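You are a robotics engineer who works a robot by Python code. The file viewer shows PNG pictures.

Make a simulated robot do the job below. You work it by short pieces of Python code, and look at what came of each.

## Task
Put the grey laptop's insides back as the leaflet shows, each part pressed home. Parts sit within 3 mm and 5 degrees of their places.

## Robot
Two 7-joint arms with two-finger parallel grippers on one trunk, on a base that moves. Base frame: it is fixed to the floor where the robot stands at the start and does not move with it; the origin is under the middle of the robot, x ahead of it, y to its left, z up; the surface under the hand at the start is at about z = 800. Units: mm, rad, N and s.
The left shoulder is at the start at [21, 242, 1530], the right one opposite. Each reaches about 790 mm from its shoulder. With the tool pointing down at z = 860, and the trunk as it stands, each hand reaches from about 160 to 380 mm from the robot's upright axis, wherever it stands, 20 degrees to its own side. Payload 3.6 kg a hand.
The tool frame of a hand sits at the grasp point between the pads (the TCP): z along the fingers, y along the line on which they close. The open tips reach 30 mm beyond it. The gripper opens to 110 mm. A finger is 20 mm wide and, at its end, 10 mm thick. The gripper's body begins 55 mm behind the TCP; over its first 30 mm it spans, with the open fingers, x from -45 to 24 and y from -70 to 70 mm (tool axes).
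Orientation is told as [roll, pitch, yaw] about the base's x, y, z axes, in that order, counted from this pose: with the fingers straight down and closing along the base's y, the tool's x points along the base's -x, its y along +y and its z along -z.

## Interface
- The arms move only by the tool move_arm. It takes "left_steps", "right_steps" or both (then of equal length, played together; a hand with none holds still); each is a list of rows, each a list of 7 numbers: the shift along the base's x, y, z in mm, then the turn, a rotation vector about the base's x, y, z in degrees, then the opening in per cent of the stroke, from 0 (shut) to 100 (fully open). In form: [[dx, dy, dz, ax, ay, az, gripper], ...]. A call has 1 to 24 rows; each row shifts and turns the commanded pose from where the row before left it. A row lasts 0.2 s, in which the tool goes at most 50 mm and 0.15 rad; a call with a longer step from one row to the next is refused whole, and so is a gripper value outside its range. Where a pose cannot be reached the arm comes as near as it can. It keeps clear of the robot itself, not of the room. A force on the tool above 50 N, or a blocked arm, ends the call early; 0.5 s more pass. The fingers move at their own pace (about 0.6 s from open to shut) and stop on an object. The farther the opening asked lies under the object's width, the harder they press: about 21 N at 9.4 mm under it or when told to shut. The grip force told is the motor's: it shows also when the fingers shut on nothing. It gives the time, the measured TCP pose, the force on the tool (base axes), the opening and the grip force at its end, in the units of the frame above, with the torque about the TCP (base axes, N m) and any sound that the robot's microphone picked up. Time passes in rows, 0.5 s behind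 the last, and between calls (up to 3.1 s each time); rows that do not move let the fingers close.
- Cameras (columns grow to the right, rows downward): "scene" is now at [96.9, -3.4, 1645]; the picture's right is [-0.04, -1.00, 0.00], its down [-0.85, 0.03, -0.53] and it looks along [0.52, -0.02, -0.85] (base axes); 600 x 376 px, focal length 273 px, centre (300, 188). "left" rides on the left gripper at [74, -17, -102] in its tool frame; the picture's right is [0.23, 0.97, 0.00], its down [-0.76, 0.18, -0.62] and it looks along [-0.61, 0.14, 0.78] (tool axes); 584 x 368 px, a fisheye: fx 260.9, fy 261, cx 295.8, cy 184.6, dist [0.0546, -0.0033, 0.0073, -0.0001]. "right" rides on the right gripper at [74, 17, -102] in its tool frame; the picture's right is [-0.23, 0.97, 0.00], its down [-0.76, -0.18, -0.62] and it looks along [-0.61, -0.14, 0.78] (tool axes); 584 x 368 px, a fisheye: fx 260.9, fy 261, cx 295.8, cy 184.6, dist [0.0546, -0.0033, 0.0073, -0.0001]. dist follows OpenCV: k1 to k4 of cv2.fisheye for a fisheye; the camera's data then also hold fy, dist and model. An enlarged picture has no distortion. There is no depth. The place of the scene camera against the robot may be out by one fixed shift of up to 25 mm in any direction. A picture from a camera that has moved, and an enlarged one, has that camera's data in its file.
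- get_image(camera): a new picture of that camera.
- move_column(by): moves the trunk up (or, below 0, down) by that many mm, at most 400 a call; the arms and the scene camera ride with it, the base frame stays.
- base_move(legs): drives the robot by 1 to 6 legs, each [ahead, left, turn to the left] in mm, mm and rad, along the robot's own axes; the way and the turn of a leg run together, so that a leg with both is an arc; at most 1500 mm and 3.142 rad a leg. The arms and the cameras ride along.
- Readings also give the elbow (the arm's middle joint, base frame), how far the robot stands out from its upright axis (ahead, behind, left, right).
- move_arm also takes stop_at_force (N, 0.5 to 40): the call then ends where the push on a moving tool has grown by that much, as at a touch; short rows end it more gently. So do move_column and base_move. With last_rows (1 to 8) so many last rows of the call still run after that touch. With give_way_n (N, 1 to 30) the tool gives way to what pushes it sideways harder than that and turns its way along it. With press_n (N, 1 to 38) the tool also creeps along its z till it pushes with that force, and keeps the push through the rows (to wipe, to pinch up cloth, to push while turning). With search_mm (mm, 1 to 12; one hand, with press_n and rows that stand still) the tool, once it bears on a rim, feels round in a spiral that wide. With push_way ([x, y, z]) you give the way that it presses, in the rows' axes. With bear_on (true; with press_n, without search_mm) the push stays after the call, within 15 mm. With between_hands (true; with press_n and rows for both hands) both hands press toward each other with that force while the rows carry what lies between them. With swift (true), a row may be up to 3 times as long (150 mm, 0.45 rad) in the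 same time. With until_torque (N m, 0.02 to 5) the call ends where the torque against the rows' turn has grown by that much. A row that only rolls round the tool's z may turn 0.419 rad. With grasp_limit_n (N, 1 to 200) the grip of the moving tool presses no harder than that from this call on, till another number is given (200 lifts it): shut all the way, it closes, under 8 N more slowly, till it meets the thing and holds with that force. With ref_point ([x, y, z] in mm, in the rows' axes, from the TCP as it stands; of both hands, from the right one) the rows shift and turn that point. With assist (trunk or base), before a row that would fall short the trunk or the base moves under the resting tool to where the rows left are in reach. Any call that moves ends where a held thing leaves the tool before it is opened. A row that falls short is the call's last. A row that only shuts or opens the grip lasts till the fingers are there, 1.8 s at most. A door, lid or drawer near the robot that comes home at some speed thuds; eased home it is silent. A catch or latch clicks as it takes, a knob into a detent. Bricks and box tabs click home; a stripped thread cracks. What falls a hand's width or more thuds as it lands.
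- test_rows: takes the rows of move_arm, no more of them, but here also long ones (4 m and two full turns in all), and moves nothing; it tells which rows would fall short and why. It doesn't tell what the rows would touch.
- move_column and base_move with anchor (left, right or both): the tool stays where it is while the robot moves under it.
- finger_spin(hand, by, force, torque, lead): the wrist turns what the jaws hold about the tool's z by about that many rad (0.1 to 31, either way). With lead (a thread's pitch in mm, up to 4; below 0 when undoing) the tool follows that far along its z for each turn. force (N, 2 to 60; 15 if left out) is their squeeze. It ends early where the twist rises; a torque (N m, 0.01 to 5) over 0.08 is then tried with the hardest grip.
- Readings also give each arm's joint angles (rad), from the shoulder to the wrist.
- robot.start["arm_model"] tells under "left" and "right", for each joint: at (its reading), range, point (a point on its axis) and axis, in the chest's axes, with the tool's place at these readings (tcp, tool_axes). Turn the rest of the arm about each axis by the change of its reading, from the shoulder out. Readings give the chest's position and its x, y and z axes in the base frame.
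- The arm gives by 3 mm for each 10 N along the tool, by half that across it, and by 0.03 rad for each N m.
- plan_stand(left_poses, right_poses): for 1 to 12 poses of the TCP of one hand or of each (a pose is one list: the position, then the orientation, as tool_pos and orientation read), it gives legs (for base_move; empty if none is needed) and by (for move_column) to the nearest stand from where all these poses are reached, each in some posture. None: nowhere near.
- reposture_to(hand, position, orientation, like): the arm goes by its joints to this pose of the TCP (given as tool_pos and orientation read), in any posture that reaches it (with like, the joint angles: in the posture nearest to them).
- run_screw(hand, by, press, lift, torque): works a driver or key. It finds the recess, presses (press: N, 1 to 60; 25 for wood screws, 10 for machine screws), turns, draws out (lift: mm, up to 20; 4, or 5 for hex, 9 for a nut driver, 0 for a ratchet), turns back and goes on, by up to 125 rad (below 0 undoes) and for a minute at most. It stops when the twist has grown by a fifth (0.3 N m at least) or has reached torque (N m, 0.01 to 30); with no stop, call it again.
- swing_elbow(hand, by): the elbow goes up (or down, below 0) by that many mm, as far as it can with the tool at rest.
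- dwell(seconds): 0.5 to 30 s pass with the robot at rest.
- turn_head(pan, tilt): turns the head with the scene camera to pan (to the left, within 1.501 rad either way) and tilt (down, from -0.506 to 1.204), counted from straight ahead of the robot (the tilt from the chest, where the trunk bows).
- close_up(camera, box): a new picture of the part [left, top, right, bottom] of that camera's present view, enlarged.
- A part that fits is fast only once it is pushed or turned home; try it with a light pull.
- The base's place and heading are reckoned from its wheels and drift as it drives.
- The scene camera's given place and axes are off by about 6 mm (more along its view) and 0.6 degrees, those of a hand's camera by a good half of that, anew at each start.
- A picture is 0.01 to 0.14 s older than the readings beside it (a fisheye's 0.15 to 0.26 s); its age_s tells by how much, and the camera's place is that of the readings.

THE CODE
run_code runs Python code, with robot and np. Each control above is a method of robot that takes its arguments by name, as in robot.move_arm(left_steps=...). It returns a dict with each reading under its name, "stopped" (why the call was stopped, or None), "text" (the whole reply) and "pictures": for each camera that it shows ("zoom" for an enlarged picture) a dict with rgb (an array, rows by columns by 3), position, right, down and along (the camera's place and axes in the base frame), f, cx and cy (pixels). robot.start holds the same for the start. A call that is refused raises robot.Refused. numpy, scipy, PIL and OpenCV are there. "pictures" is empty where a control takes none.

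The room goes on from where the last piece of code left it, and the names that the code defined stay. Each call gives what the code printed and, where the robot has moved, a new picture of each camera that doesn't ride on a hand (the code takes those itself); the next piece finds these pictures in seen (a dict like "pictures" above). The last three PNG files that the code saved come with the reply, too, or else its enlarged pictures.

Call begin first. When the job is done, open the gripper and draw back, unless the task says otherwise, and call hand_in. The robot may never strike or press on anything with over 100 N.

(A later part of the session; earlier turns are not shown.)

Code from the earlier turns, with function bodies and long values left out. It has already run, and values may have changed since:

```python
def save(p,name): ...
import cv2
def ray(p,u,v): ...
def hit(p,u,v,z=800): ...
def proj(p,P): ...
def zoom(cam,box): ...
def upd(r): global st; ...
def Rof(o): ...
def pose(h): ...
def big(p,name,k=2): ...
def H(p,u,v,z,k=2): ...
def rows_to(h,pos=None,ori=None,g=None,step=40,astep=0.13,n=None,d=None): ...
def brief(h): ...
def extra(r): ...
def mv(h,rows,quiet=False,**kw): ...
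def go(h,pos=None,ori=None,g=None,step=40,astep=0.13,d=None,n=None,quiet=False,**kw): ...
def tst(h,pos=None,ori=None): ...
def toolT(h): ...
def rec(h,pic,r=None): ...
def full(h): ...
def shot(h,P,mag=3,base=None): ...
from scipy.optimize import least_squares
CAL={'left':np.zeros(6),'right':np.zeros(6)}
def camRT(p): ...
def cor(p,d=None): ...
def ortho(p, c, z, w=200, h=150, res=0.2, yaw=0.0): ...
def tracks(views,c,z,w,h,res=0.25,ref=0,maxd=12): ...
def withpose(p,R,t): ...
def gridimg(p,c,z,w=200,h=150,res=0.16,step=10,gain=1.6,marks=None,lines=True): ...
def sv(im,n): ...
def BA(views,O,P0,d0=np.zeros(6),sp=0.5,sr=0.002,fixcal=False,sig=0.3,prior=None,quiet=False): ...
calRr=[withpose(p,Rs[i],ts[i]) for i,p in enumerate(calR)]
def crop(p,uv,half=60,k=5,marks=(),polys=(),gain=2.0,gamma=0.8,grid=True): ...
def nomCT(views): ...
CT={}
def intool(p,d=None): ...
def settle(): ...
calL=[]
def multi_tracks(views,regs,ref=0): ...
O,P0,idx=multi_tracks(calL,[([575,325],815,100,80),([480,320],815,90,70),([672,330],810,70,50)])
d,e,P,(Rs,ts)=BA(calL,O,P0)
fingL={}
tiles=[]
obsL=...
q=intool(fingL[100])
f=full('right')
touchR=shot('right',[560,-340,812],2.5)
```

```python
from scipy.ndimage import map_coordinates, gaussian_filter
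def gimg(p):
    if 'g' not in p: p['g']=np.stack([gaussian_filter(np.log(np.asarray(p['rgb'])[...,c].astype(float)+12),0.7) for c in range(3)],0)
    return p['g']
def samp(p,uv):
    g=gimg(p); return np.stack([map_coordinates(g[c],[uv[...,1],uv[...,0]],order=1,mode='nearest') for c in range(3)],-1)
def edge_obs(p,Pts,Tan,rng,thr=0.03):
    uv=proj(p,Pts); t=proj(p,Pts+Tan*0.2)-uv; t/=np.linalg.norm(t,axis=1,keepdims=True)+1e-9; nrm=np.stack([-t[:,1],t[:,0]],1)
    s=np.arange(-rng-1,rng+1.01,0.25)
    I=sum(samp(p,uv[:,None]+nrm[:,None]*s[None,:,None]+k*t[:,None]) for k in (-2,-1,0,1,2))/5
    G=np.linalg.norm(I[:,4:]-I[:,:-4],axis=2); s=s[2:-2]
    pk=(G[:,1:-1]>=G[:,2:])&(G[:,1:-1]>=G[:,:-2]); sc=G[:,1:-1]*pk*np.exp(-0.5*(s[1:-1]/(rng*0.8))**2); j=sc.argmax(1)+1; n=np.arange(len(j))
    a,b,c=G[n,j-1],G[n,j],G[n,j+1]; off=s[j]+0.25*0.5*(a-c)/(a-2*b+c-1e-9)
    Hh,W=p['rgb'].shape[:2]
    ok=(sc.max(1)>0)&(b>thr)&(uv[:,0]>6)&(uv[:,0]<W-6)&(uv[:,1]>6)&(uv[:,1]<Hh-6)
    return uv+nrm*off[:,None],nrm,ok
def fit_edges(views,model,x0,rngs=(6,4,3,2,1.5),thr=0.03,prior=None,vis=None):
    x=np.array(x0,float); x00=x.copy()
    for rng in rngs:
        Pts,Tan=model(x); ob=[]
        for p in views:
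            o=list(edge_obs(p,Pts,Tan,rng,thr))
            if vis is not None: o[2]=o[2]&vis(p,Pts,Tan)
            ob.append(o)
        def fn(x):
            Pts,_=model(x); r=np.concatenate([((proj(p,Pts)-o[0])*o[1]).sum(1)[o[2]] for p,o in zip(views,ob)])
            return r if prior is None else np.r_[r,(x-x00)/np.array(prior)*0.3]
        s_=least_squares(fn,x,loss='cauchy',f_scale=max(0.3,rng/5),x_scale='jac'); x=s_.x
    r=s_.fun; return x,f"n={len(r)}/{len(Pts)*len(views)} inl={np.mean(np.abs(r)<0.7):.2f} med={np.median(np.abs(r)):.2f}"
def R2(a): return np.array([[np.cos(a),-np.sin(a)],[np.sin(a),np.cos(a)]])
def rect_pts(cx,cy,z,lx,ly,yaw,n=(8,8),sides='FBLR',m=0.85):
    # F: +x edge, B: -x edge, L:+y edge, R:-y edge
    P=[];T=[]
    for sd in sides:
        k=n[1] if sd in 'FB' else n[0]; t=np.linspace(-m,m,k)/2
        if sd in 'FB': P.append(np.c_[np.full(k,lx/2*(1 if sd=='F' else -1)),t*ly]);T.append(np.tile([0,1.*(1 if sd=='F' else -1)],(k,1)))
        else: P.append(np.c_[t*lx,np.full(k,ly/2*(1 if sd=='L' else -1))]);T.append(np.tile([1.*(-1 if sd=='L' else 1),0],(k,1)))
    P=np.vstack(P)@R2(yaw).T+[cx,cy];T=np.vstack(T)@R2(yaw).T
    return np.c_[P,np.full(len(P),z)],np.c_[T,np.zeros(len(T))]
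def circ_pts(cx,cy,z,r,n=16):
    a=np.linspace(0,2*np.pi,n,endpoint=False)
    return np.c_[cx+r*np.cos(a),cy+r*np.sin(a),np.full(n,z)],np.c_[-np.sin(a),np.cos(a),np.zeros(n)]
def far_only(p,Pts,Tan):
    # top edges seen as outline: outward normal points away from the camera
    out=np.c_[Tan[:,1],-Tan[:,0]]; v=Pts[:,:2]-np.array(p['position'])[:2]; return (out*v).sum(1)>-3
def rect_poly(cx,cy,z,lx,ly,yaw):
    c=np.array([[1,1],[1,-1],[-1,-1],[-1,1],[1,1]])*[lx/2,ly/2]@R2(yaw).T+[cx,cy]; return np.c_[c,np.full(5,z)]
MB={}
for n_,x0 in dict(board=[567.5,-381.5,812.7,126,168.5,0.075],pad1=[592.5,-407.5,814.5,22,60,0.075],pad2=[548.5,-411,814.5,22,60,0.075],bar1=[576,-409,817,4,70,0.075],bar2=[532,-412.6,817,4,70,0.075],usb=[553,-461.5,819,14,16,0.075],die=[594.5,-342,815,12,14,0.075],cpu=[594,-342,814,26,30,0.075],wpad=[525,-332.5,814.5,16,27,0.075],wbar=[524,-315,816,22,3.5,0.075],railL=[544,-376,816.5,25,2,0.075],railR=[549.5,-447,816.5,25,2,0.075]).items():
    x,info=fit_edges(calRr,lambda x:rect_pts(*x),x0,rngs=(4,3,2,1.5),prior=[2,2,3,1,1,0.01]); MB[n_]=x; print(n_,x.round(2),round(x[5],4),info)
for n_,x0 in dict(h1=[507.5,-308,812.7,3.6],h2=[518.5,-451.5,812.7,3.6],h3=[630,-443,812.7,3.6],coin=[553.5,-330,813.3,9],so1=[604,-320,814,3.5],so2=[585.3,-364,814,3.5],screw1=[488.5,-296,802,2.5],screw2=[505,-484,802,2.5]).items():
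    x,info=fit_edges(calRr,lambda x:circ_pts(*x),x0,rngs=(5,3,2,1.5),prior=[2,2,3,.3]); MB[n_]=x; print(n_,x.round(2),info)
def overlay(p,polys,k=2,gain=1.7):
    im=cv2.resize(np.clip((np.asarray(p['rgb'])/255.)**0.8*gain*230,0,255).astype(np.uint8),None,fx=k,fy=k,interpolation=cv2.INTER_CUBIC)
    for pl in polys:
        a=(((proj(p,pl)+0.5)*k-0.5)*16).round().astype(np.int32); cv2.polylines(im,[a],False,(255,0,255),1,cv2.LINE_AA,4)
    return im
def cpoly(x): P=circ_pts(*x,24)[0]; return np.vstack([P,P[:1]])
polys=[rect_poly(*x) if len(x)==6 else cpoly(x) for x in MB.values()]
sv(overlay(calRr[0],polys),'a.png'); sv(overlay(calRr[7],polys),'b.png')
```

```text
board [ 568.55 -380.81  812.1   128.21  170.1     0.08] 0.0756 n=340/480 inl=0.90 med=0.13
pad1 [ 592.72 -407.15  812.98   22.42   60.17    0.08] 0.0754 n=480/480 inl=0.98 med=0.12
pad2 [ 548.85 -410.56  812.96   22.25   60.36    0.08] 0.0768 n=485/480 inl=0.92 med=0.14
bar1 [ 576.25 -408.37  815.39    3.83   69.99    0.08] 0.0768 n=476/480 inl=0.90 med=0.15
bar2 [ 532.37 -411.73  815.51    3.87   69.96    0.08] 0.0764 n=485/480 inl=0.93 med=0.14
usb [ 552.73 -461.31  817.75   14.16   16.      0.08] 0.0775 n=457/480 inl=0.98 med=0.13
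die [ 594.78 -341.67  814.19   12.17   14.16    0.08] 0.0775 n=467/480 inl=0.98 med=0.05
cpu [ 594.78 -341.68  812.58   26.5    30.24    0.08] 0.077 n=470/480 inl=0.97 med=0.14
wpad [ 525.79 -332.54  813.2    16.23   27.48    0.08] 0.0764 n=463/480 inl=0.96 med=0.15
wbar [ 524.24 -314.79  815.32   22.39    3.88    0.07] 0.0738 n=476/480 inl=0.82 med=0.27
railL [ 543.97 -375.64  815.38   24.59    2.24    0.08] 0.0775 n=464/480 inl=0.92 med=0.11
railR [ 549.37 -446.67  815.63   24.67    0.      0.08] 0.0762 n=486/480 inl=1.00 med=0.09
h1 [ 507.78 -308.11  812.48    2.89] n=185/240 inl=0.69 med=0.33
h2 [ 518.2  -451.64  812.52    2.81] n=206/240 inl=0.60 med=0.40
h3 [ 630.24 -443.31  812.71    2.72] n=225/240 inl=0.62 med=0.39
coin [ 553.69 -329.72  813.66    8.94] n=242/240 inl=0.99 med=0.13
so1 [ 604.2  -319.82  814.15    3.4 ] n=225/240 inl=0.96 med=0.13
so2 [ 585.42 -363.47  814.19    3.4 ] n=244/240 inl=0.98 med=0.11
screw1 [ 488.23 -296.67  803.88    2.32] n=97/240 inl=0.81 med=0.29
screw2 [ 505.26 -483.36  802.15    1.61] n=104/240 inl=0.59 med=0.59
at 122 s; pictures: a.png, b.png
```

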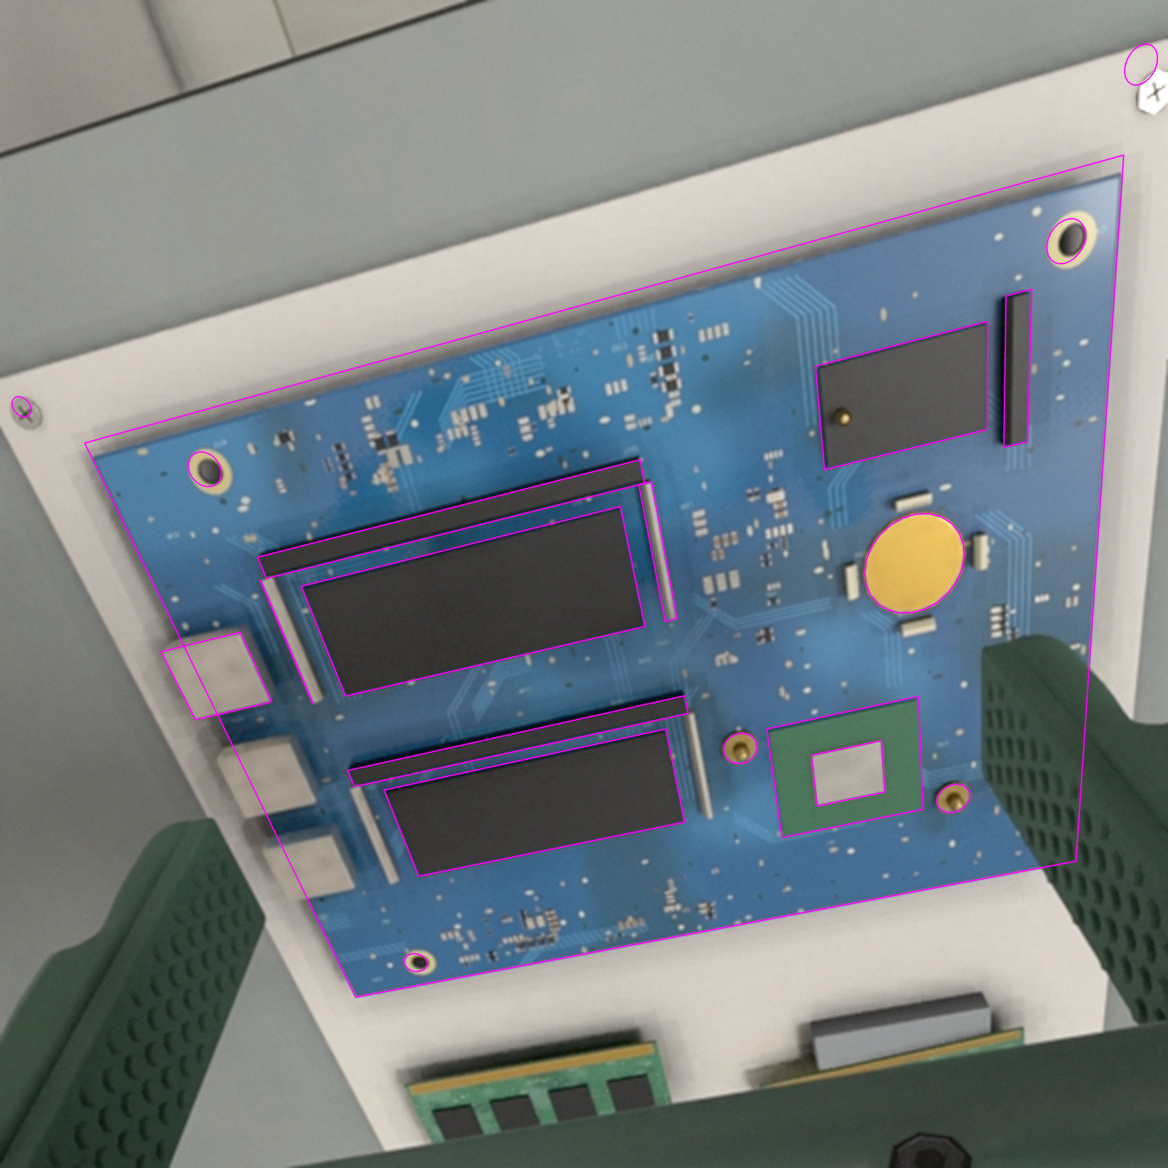

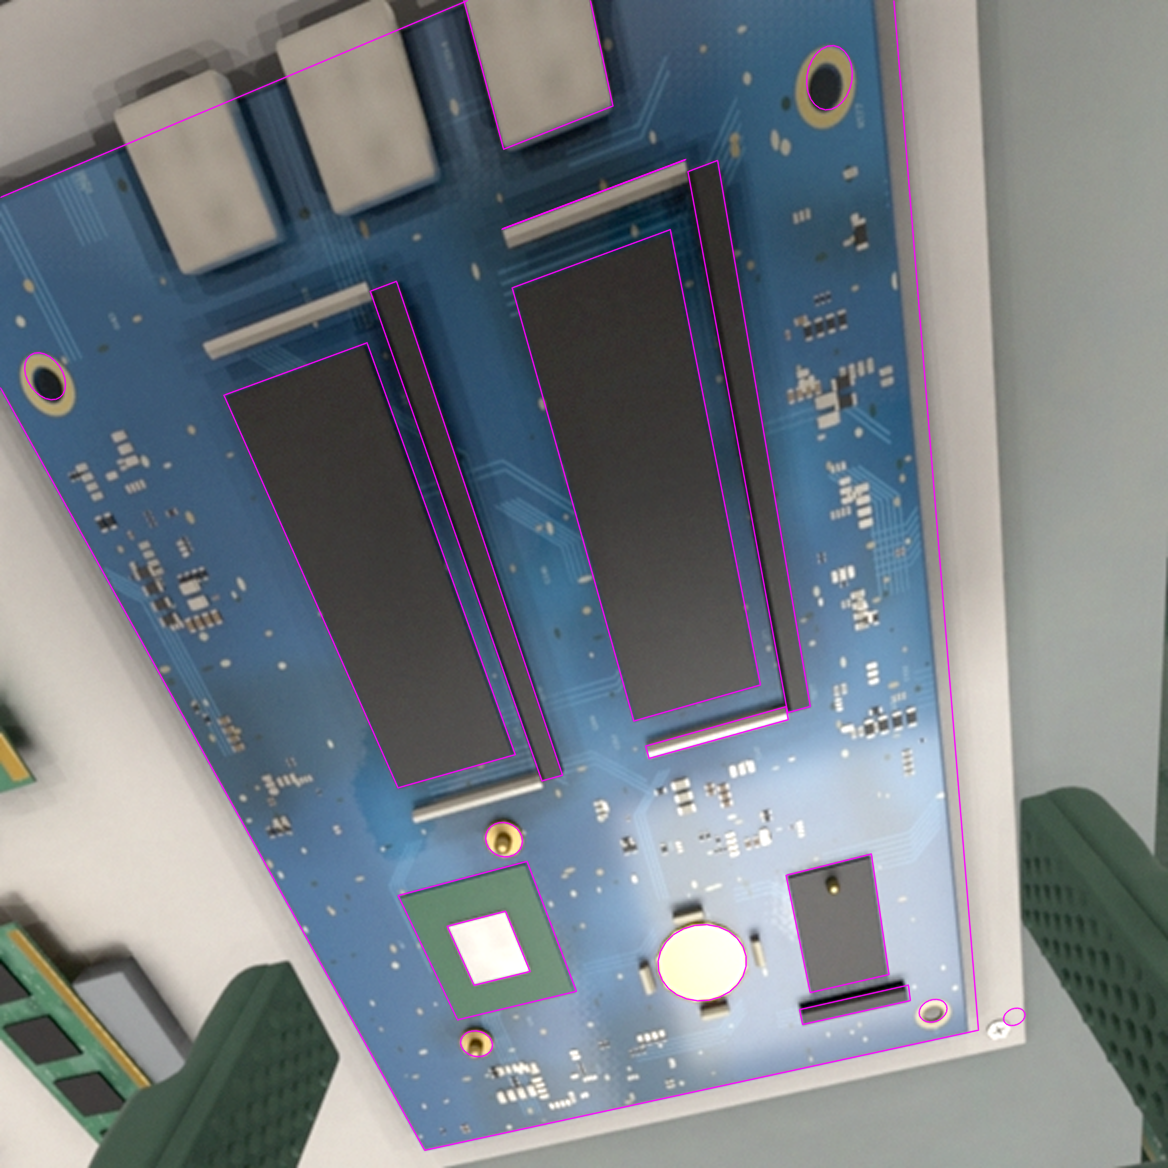

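```python
go('right',[540,-260,900],g=100)
def look(h,P,O,targets=None,mag=2.2,quiet=True):
    t=tst(h,P,O)
    if 'every' not in t: print(P,O,t); return []
    go(h,P,O,quiet=quiet); settle(); f=full(h)
    if targets is None: targets=[[P[0],P[1],810]]
    return [shot(h,T,mag,f) for T in targets]
lapR=[]
for Pp,Oo in [([540,-180,890],[0,0,0.07]),([640,-170,890],[0,0,0.07]),([680,-130,890],[0,0,0.07]),([600,-120,950],[0,0,0.07]),([540,-90,890],[0,0,0.07]),([640,-50,890],[0,0,0.07]),([580,-30,940],[0,0,0.5]),
              ([620,-40,890],[0,0,1.6]),([530,-60,890],[0,0,1.6]),([580,-110,940],[0,0,1.6]),([630,-150,890],[0,0,1.6]),([530,-150,890],[0,0,1.6]),([580,-170,900],[0,0,0.8])]:
    lapR+=look('right',Pp,Oo)
go('right',[520,-330,960],[0,0,0.07])
print(len(lapR))
def sheet(vs,nc=4,s=300,gain=1.6):
    ims=[cv2.resize(np.clip((c['rgb']/255.)**0.8*gain*230,0,255).astype(np.uint8),(s,s),interpolation=cv2.INTER_AREA) for c in vs]
    while len(ims)%nc: ims.append(np.zeros_like(ims[0]))
    return np.vstack([np.hstack(ims[i:i+nc]) for i in range(0,len(ims),nc)])
sv(sheet(lapR,5),'a.png')
```

```text
right pos [540.5, -259.7, 898.9] ori [-0.005, -0.006, 0.074] F [0.8, 0.0, -0.1] T [0.0, -0.02, 0.04] open 109.6 gf 0.0 elbow [273.5, -332.6, 1000.9]
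right pos [520.5, -331.2, 962.5] ori [0.003, -0.009, 0.067] F [0.1, 0.3, 0.6] T [0.0, 0.01, -0.01] open 109.6 gf 0.0 elbow [274.4, -430.2, 1037.4]
13
at 147 s; pictures: scene, a.png
```

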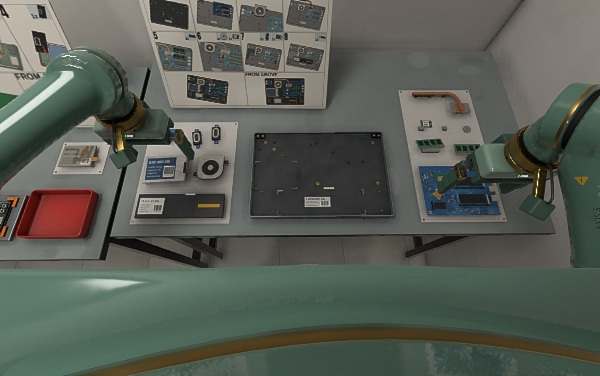

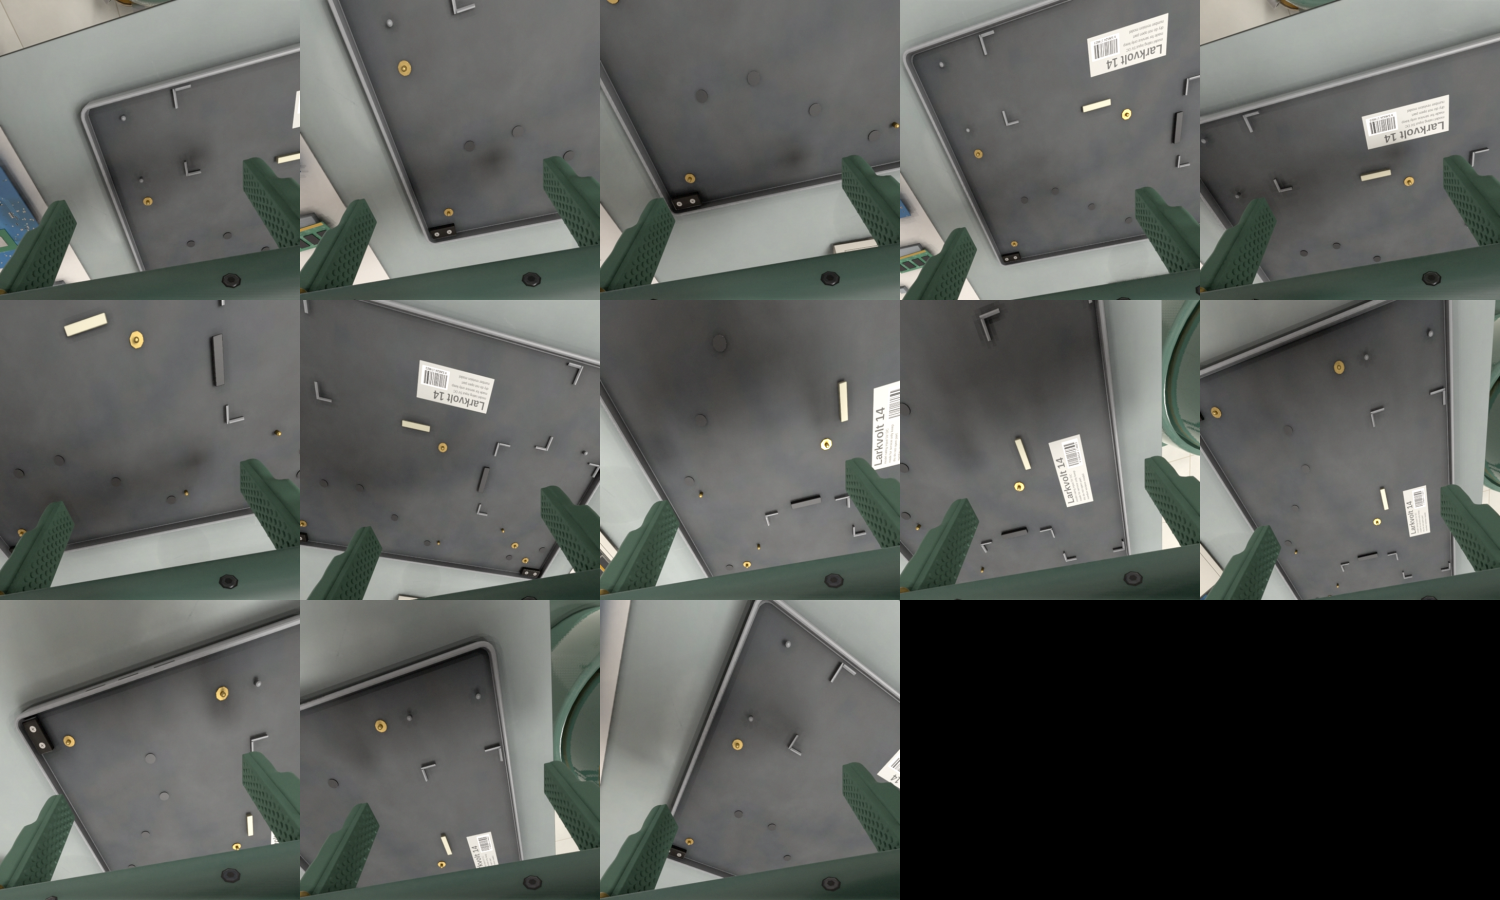

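```python
lapL=[]
for Pp,Oo in [([660,70,890],[0,0,0.07]),([570,60,890],[0,0,0.07]),([510,50,890],[0,0,0.07]),([600,20,950],[0,0,0.07]),([660,0,890],[0,0,0.07]),([530,-40,890],[0,0,0.07]),([580,-60,940],[0,0,-0.5]),
              ([520,-80,890],[0,0,-1.5]),([620,-20,890],[0,0,-1.5]),([520,20,890],[0,0,-1.5]),([570,20,940],[0,0,-1.5]),([640,60,890],[0,0,-1.5]),([560,60,890],[0,0,-1.5]),([620,60,900],[0,0,-0.8])]:
    lapL+=look('left',Pp,Oo)
print(len(lapL)); sv(sheet(lapL,5),'a.png')
go('left',[570,132,900],[0,0,0.07],g=0); go('left',[570,132,865]); settle()
f=full('left'); big(f,'b.png')
```

```text
14
left pos [569.8, 133.5, 899.3] ori [-0.006, -0.005, 0.068] F [-0.4, 1.2, -0.6] T [0.02, 0.02, 0.02] open 0.1 gf 16.6 elbow [377.0, 347.0, 1070.2]
left pos [571.5, 130.9, 866.1] ori [-0.003, -0.002, 0.065] F [0.2, 0.0, 0.1] T [0.0, 0.02, 0.0] open 0.1 gf 16.1 elbow [367.2, 338.1, 1062.0]
at 176 s; pictures: scene, a.png, b.png
```

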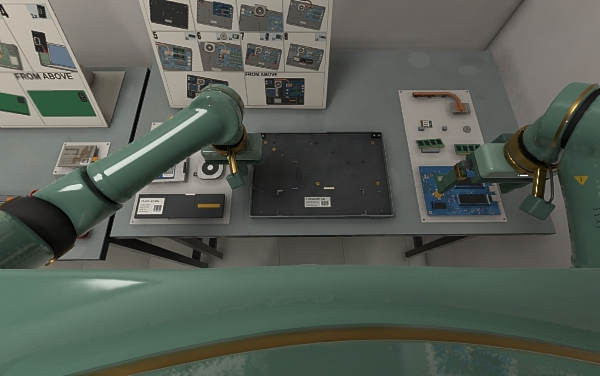

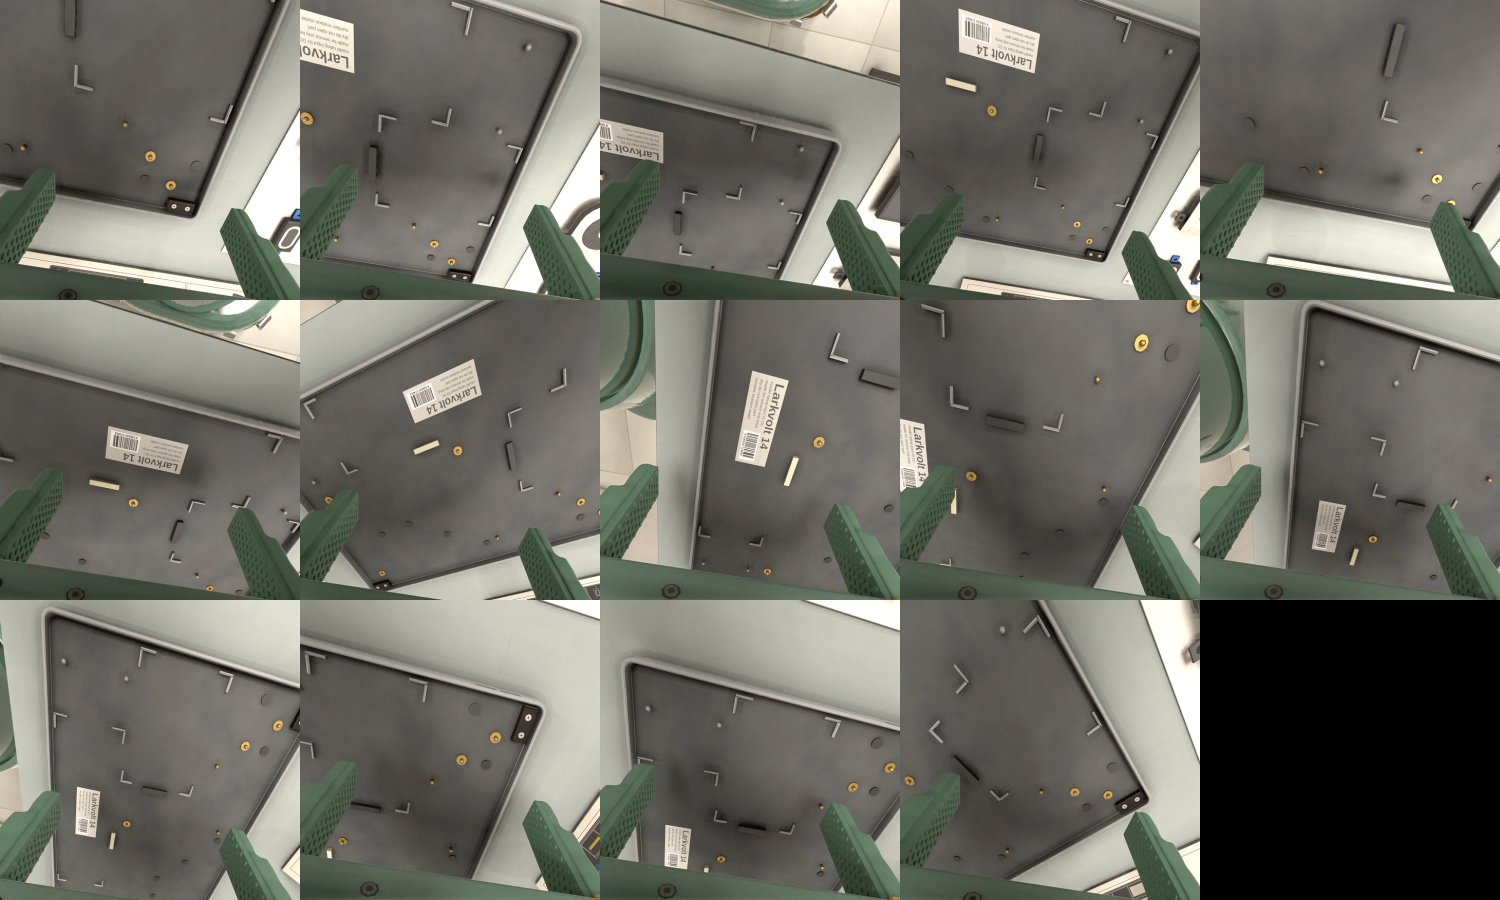

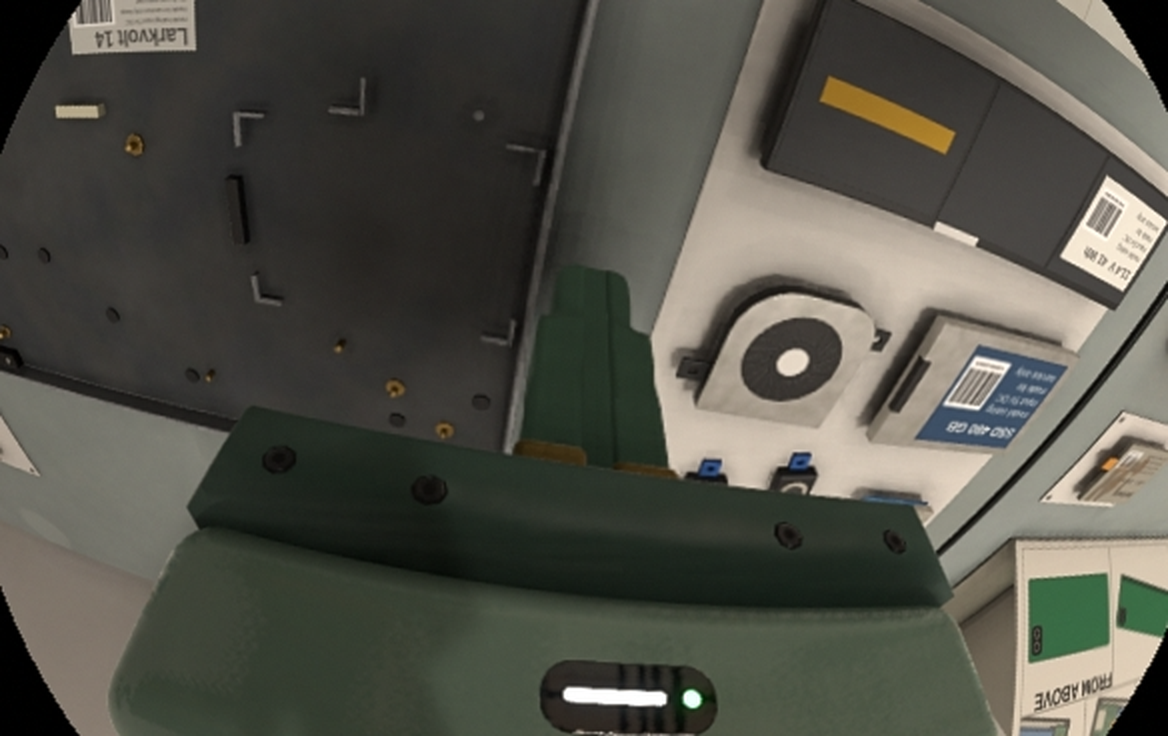

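```python
sv(gridimg(cor(f),[570,130,800],800,160,100,0.2),'a.png')
sv(gridimg(cor(lapL[10]),[570,10,808],808,220,250,0.22,gain=1.5),'b.png')
sv(gridimg(cor(lapR[3]),[590,-130,808],808,220,250,0.22,gain=1.9),'c.png')
```

```text
at 176 s; pictures: a.png, b.png, c.png
```

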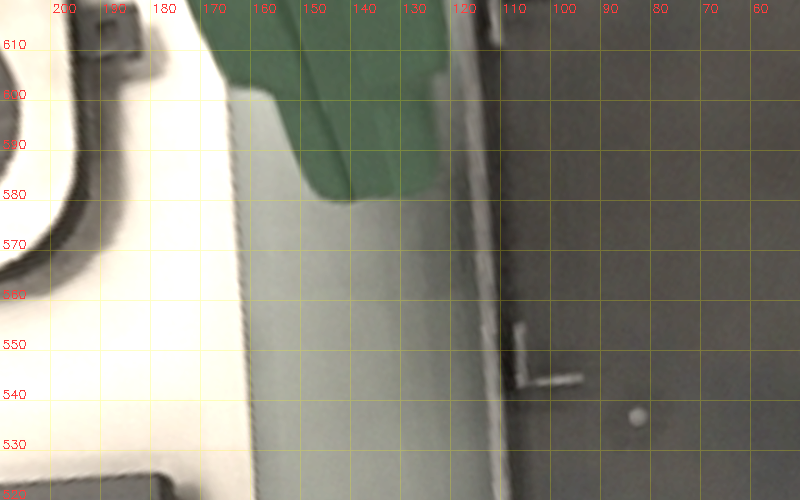

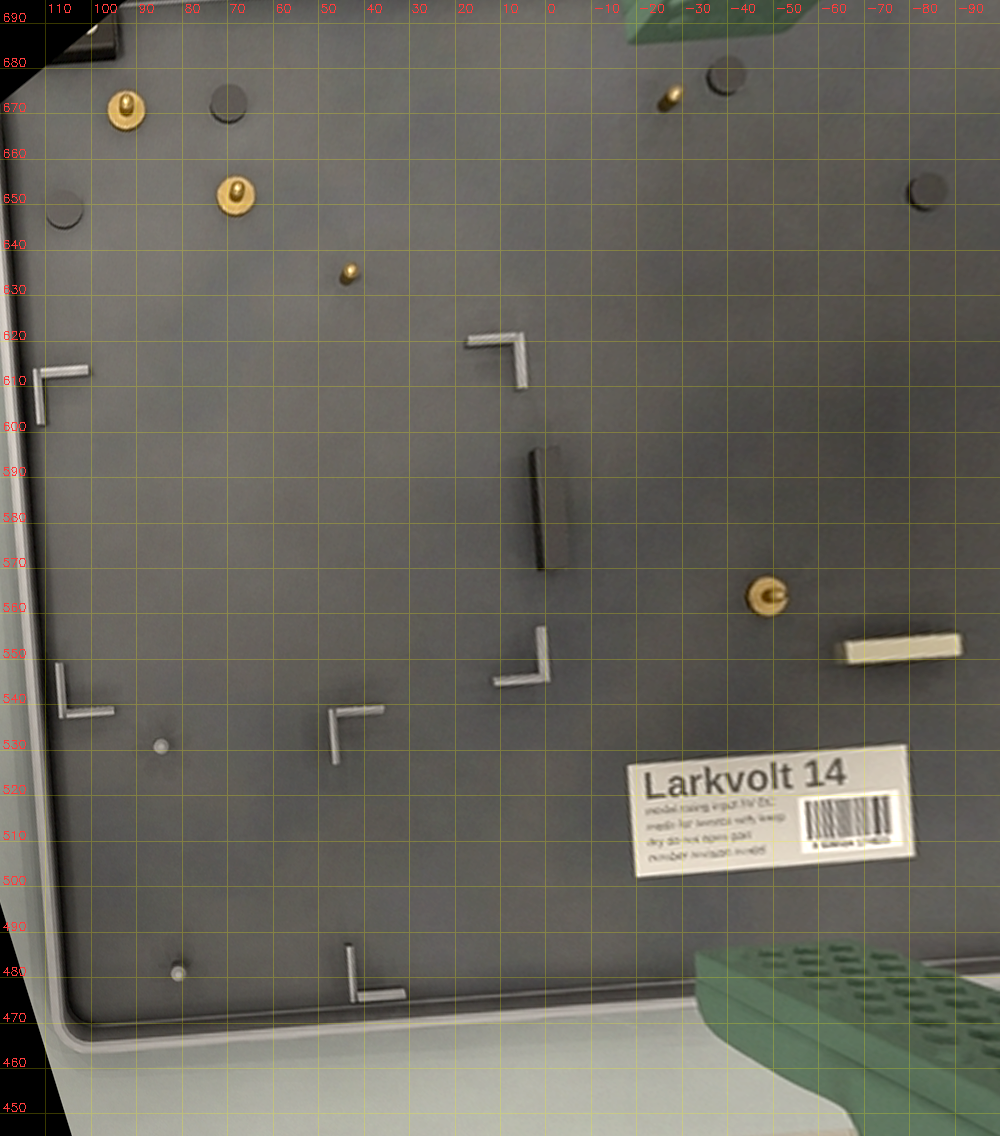

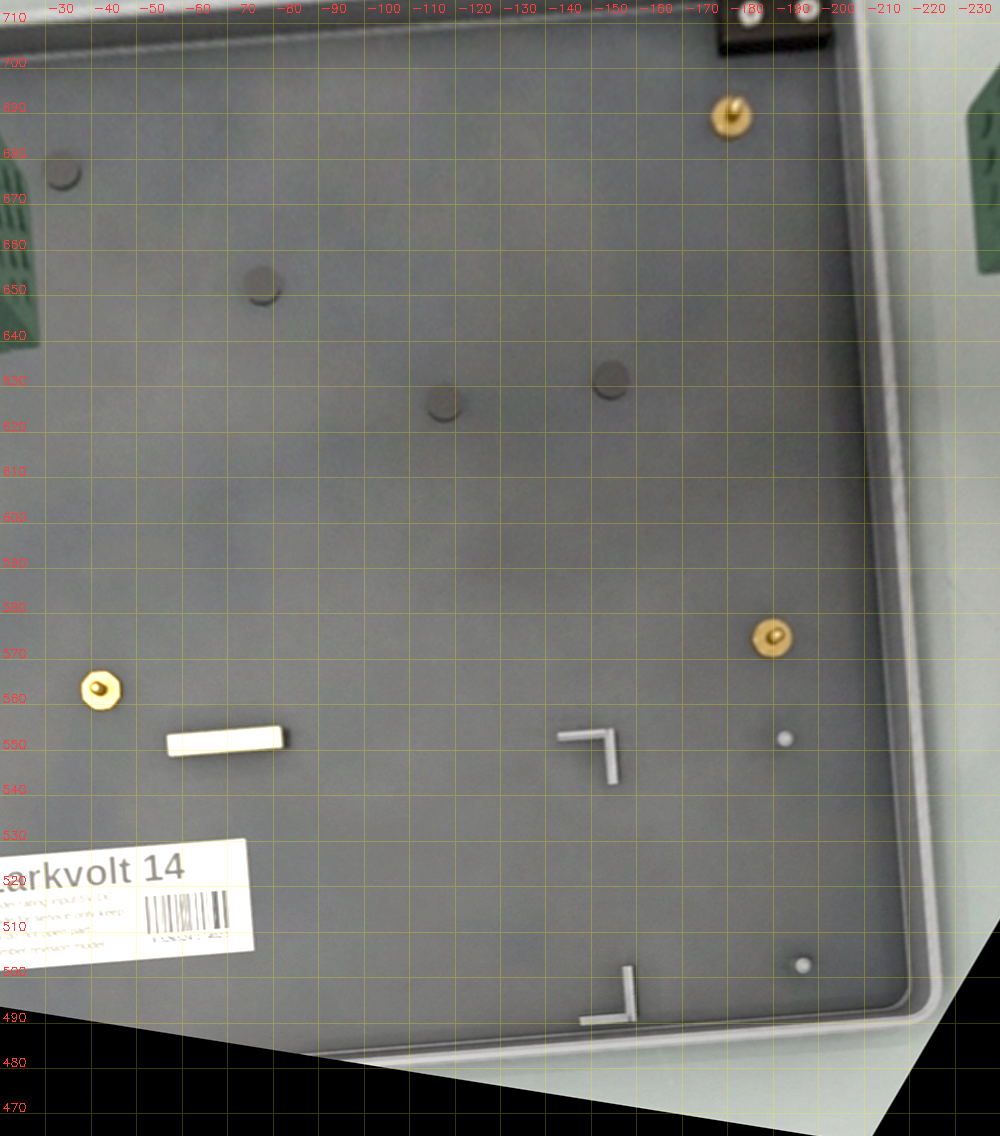

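```python
go('left',[570,139,843])
r=mv('left',[[0,0,-1,0,0,0,0]]*20,stop_at_force=3)
r=settle(); print(brief('left'))
touchL=shot('left',[560,300,815],2.5)
go('left',d=[0,0,60]); go('left',[540,250,940],g=100)
LV=[cor(p) for p in lapR+lapL]
def brass_blobs(p):
    im=p['rgb'].astype(float); m=((im[...,0]-im[...,2])>0.35*im[...,0])&(im[...,0]>40)
    m=cv2.morphologyEx(m.astype(np.uint8),cv2.MORPH_CLOSE,np.ones((5,5),np.uint8))
    n,l,s,c=cv2.connectedComponentsWithStats(m); return c[1:][s[1:,4]>10]
def tri(views,uvs):
    A=np.zeros((3,3));b=np.zeros(3)
    for p,uv in zip(views,uvs):
        d=ray(p,*uv); M=np.eye(3)-np.outer(d,d); A+=M;b+=M@np.array(p['position'])
    X=np.linalg.solve(A,b); return X,np.array([np.linalg.norm(proj(p,X)[0]-uv) for p,uv in zip(views,uvs)])
BL=[brass_blobs(p) for p in LV]
for n_,X in dict(m1=[563,-45,812],m2=[574,-188,812],m3=[686,-180,812],u1=[669,92,812],u2=[650,68,812],f1=[634,44,813],f2=[672,-25,813]).items():
  for hh,sl in (('R',range(13)),('L',range(13,27))):
    vs=[];uv=[]
    for i in sl:
        if len(BL[i])==0: continue
        dd=np.linalg.norm(BL[i]-proj(LV[i],X),axis=1)
        if dd.min()<15: vs.append(LV[i]);uv.append(BL[i][dd.argmin()])
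    if len(vs)>1: Xx,er=tri(vs,uv); print(n_,hh,Xx,er.round(1))
```

```text
left pos [568.6, 139.2, 843.4] ori [-0.003, -0.002, 0.064] F [0.1, -1.0, 0.7] T [-0.02, -0.01, 0.01] open 0.1 gf 16.5 elbow [359.2, 339.3, 1055.6]
  >> stopped in row 15 (left hand): the force on the tool changed by as much as was asked; the commanded pose now lies on the row's line, as far along as the tool got
left pos [569.8, 138.7, 829.5] ori [-0.003, -0.002, 0.065] F [-0.3, -0.9, 1.1] T [0.02, 0.06, -0.02] open 0.1 gf 16.9 elbow [357.2, 334.5, 1055.2]
left pos [569.8, 138.7, 829.5] ori [-0.003, -0.002, 0.065] F [-0.3, 0.7, 0.6] T [0.02, 0.05, 0.03] open 0.1 gf 16.0 elbow [357.2, 334.5, 1055.2]
left pos [567.5, 137.3, 889.0] ori [-0.002, -0.005, 0.065] F [-0.3, -0.4, 0.1] T [-0.01, -0.02, -0.01] open 0.1 gf 16.7 elbow [370.0, 347.6, 1068.5]
left pos [541.7, 253.8, 941.3] ori [-0.007, -0.006, 0.065] F [0.2, -0.9, -0.1] T [0.0, 0.0, 0.0] open 109.8 gf 0.0 elbow [322.2, 441.1, 1123.4]
m1 R [562.26 -44.68 813.57] [2.3 0.8 3.7 4.  2.9 4.1 0.8 1.5 0.7]
m1 L [563.58 -44.75 814.61] [1.2 1.7 1.  2.4 0.6 2.3 0.6 0.6 2.5 1.5 1.9]
m2 R [ 573.45 -188.63  813.13] [1.1 2.6 9.  0.9 2.1 1.3 1.6 3.8]
m2 L [ 574.14 -188.85  815.66] [1.1 0.9]
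m3 R [ 684.85 -179.95  814.48] [1.  3.4 1.4 4.1 4.5 2.3 2.5 2.7]
u1 L [667.21  92.21 813.87] [1.2 2.1 1.2 7.9 8.7 2.8 1.3 2.4 2.7 2.1]
u2 R [648.38  70.97 813.06] [1.  1.1]
u2 L [648.8   69.04 814.5 ] [0.9 1.2 0.6 3.2 1.2 3.  2.8 0.5 2.1 2.3 2.5]
f1 R [631.34  46.82 815.31] [3.4 2.5 1.6 1.9]
f1 L [631.65  45.26 818.12] [1.5 0.9 0.9 3.6 1.3 3.2 2.5 1.7 0.2 2.2 1.8 2.4]
f2 R [668.89 -22.56 815.95] [3.3 2.7 1.8 2.6 0.1]
f2 L [668.84 -22.88 818.06] [2.6 1.1 0.9 3.5 2.5 1.9 0.8 1.3 1.7 2. ]
at 183 s; pictures: scene, 428_zoom.png
```

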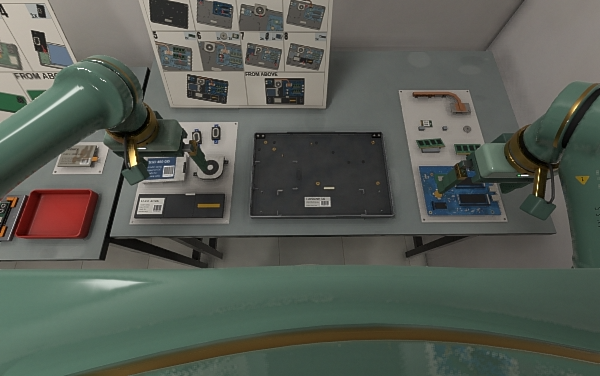

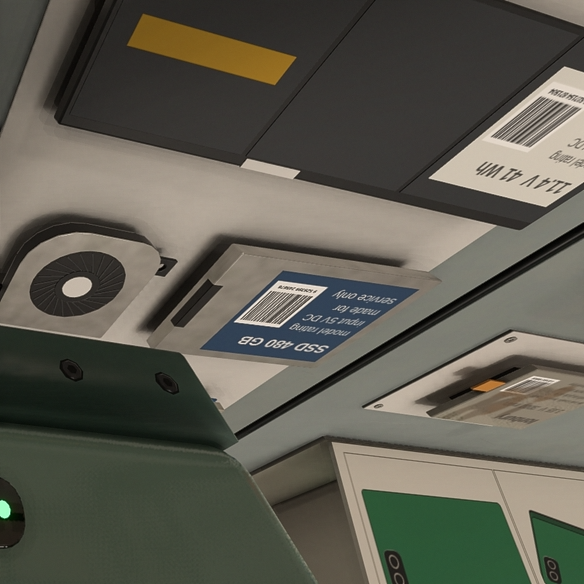

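```python
sv(gridimg(cor(lapL[10]),[580,10,808],814,220,250,0.22,gain=1.5),'b.png')
sv(gridimg(cor(lapR[3]),[590,-130,808],814,220,250,0.22,gain=1.9),'c.png')
sv(np.hstack([crop(LV[13],proj(LV[13],[655,75,812])[0],70,5,gain=1.9),crop(LV[13+2],proj(LV[13+2],[540,70,812])[0],70,5,gain=1.9)]),'a.png')
```

```text
at 183 s; pictures: b.png, c.png, a.png
```

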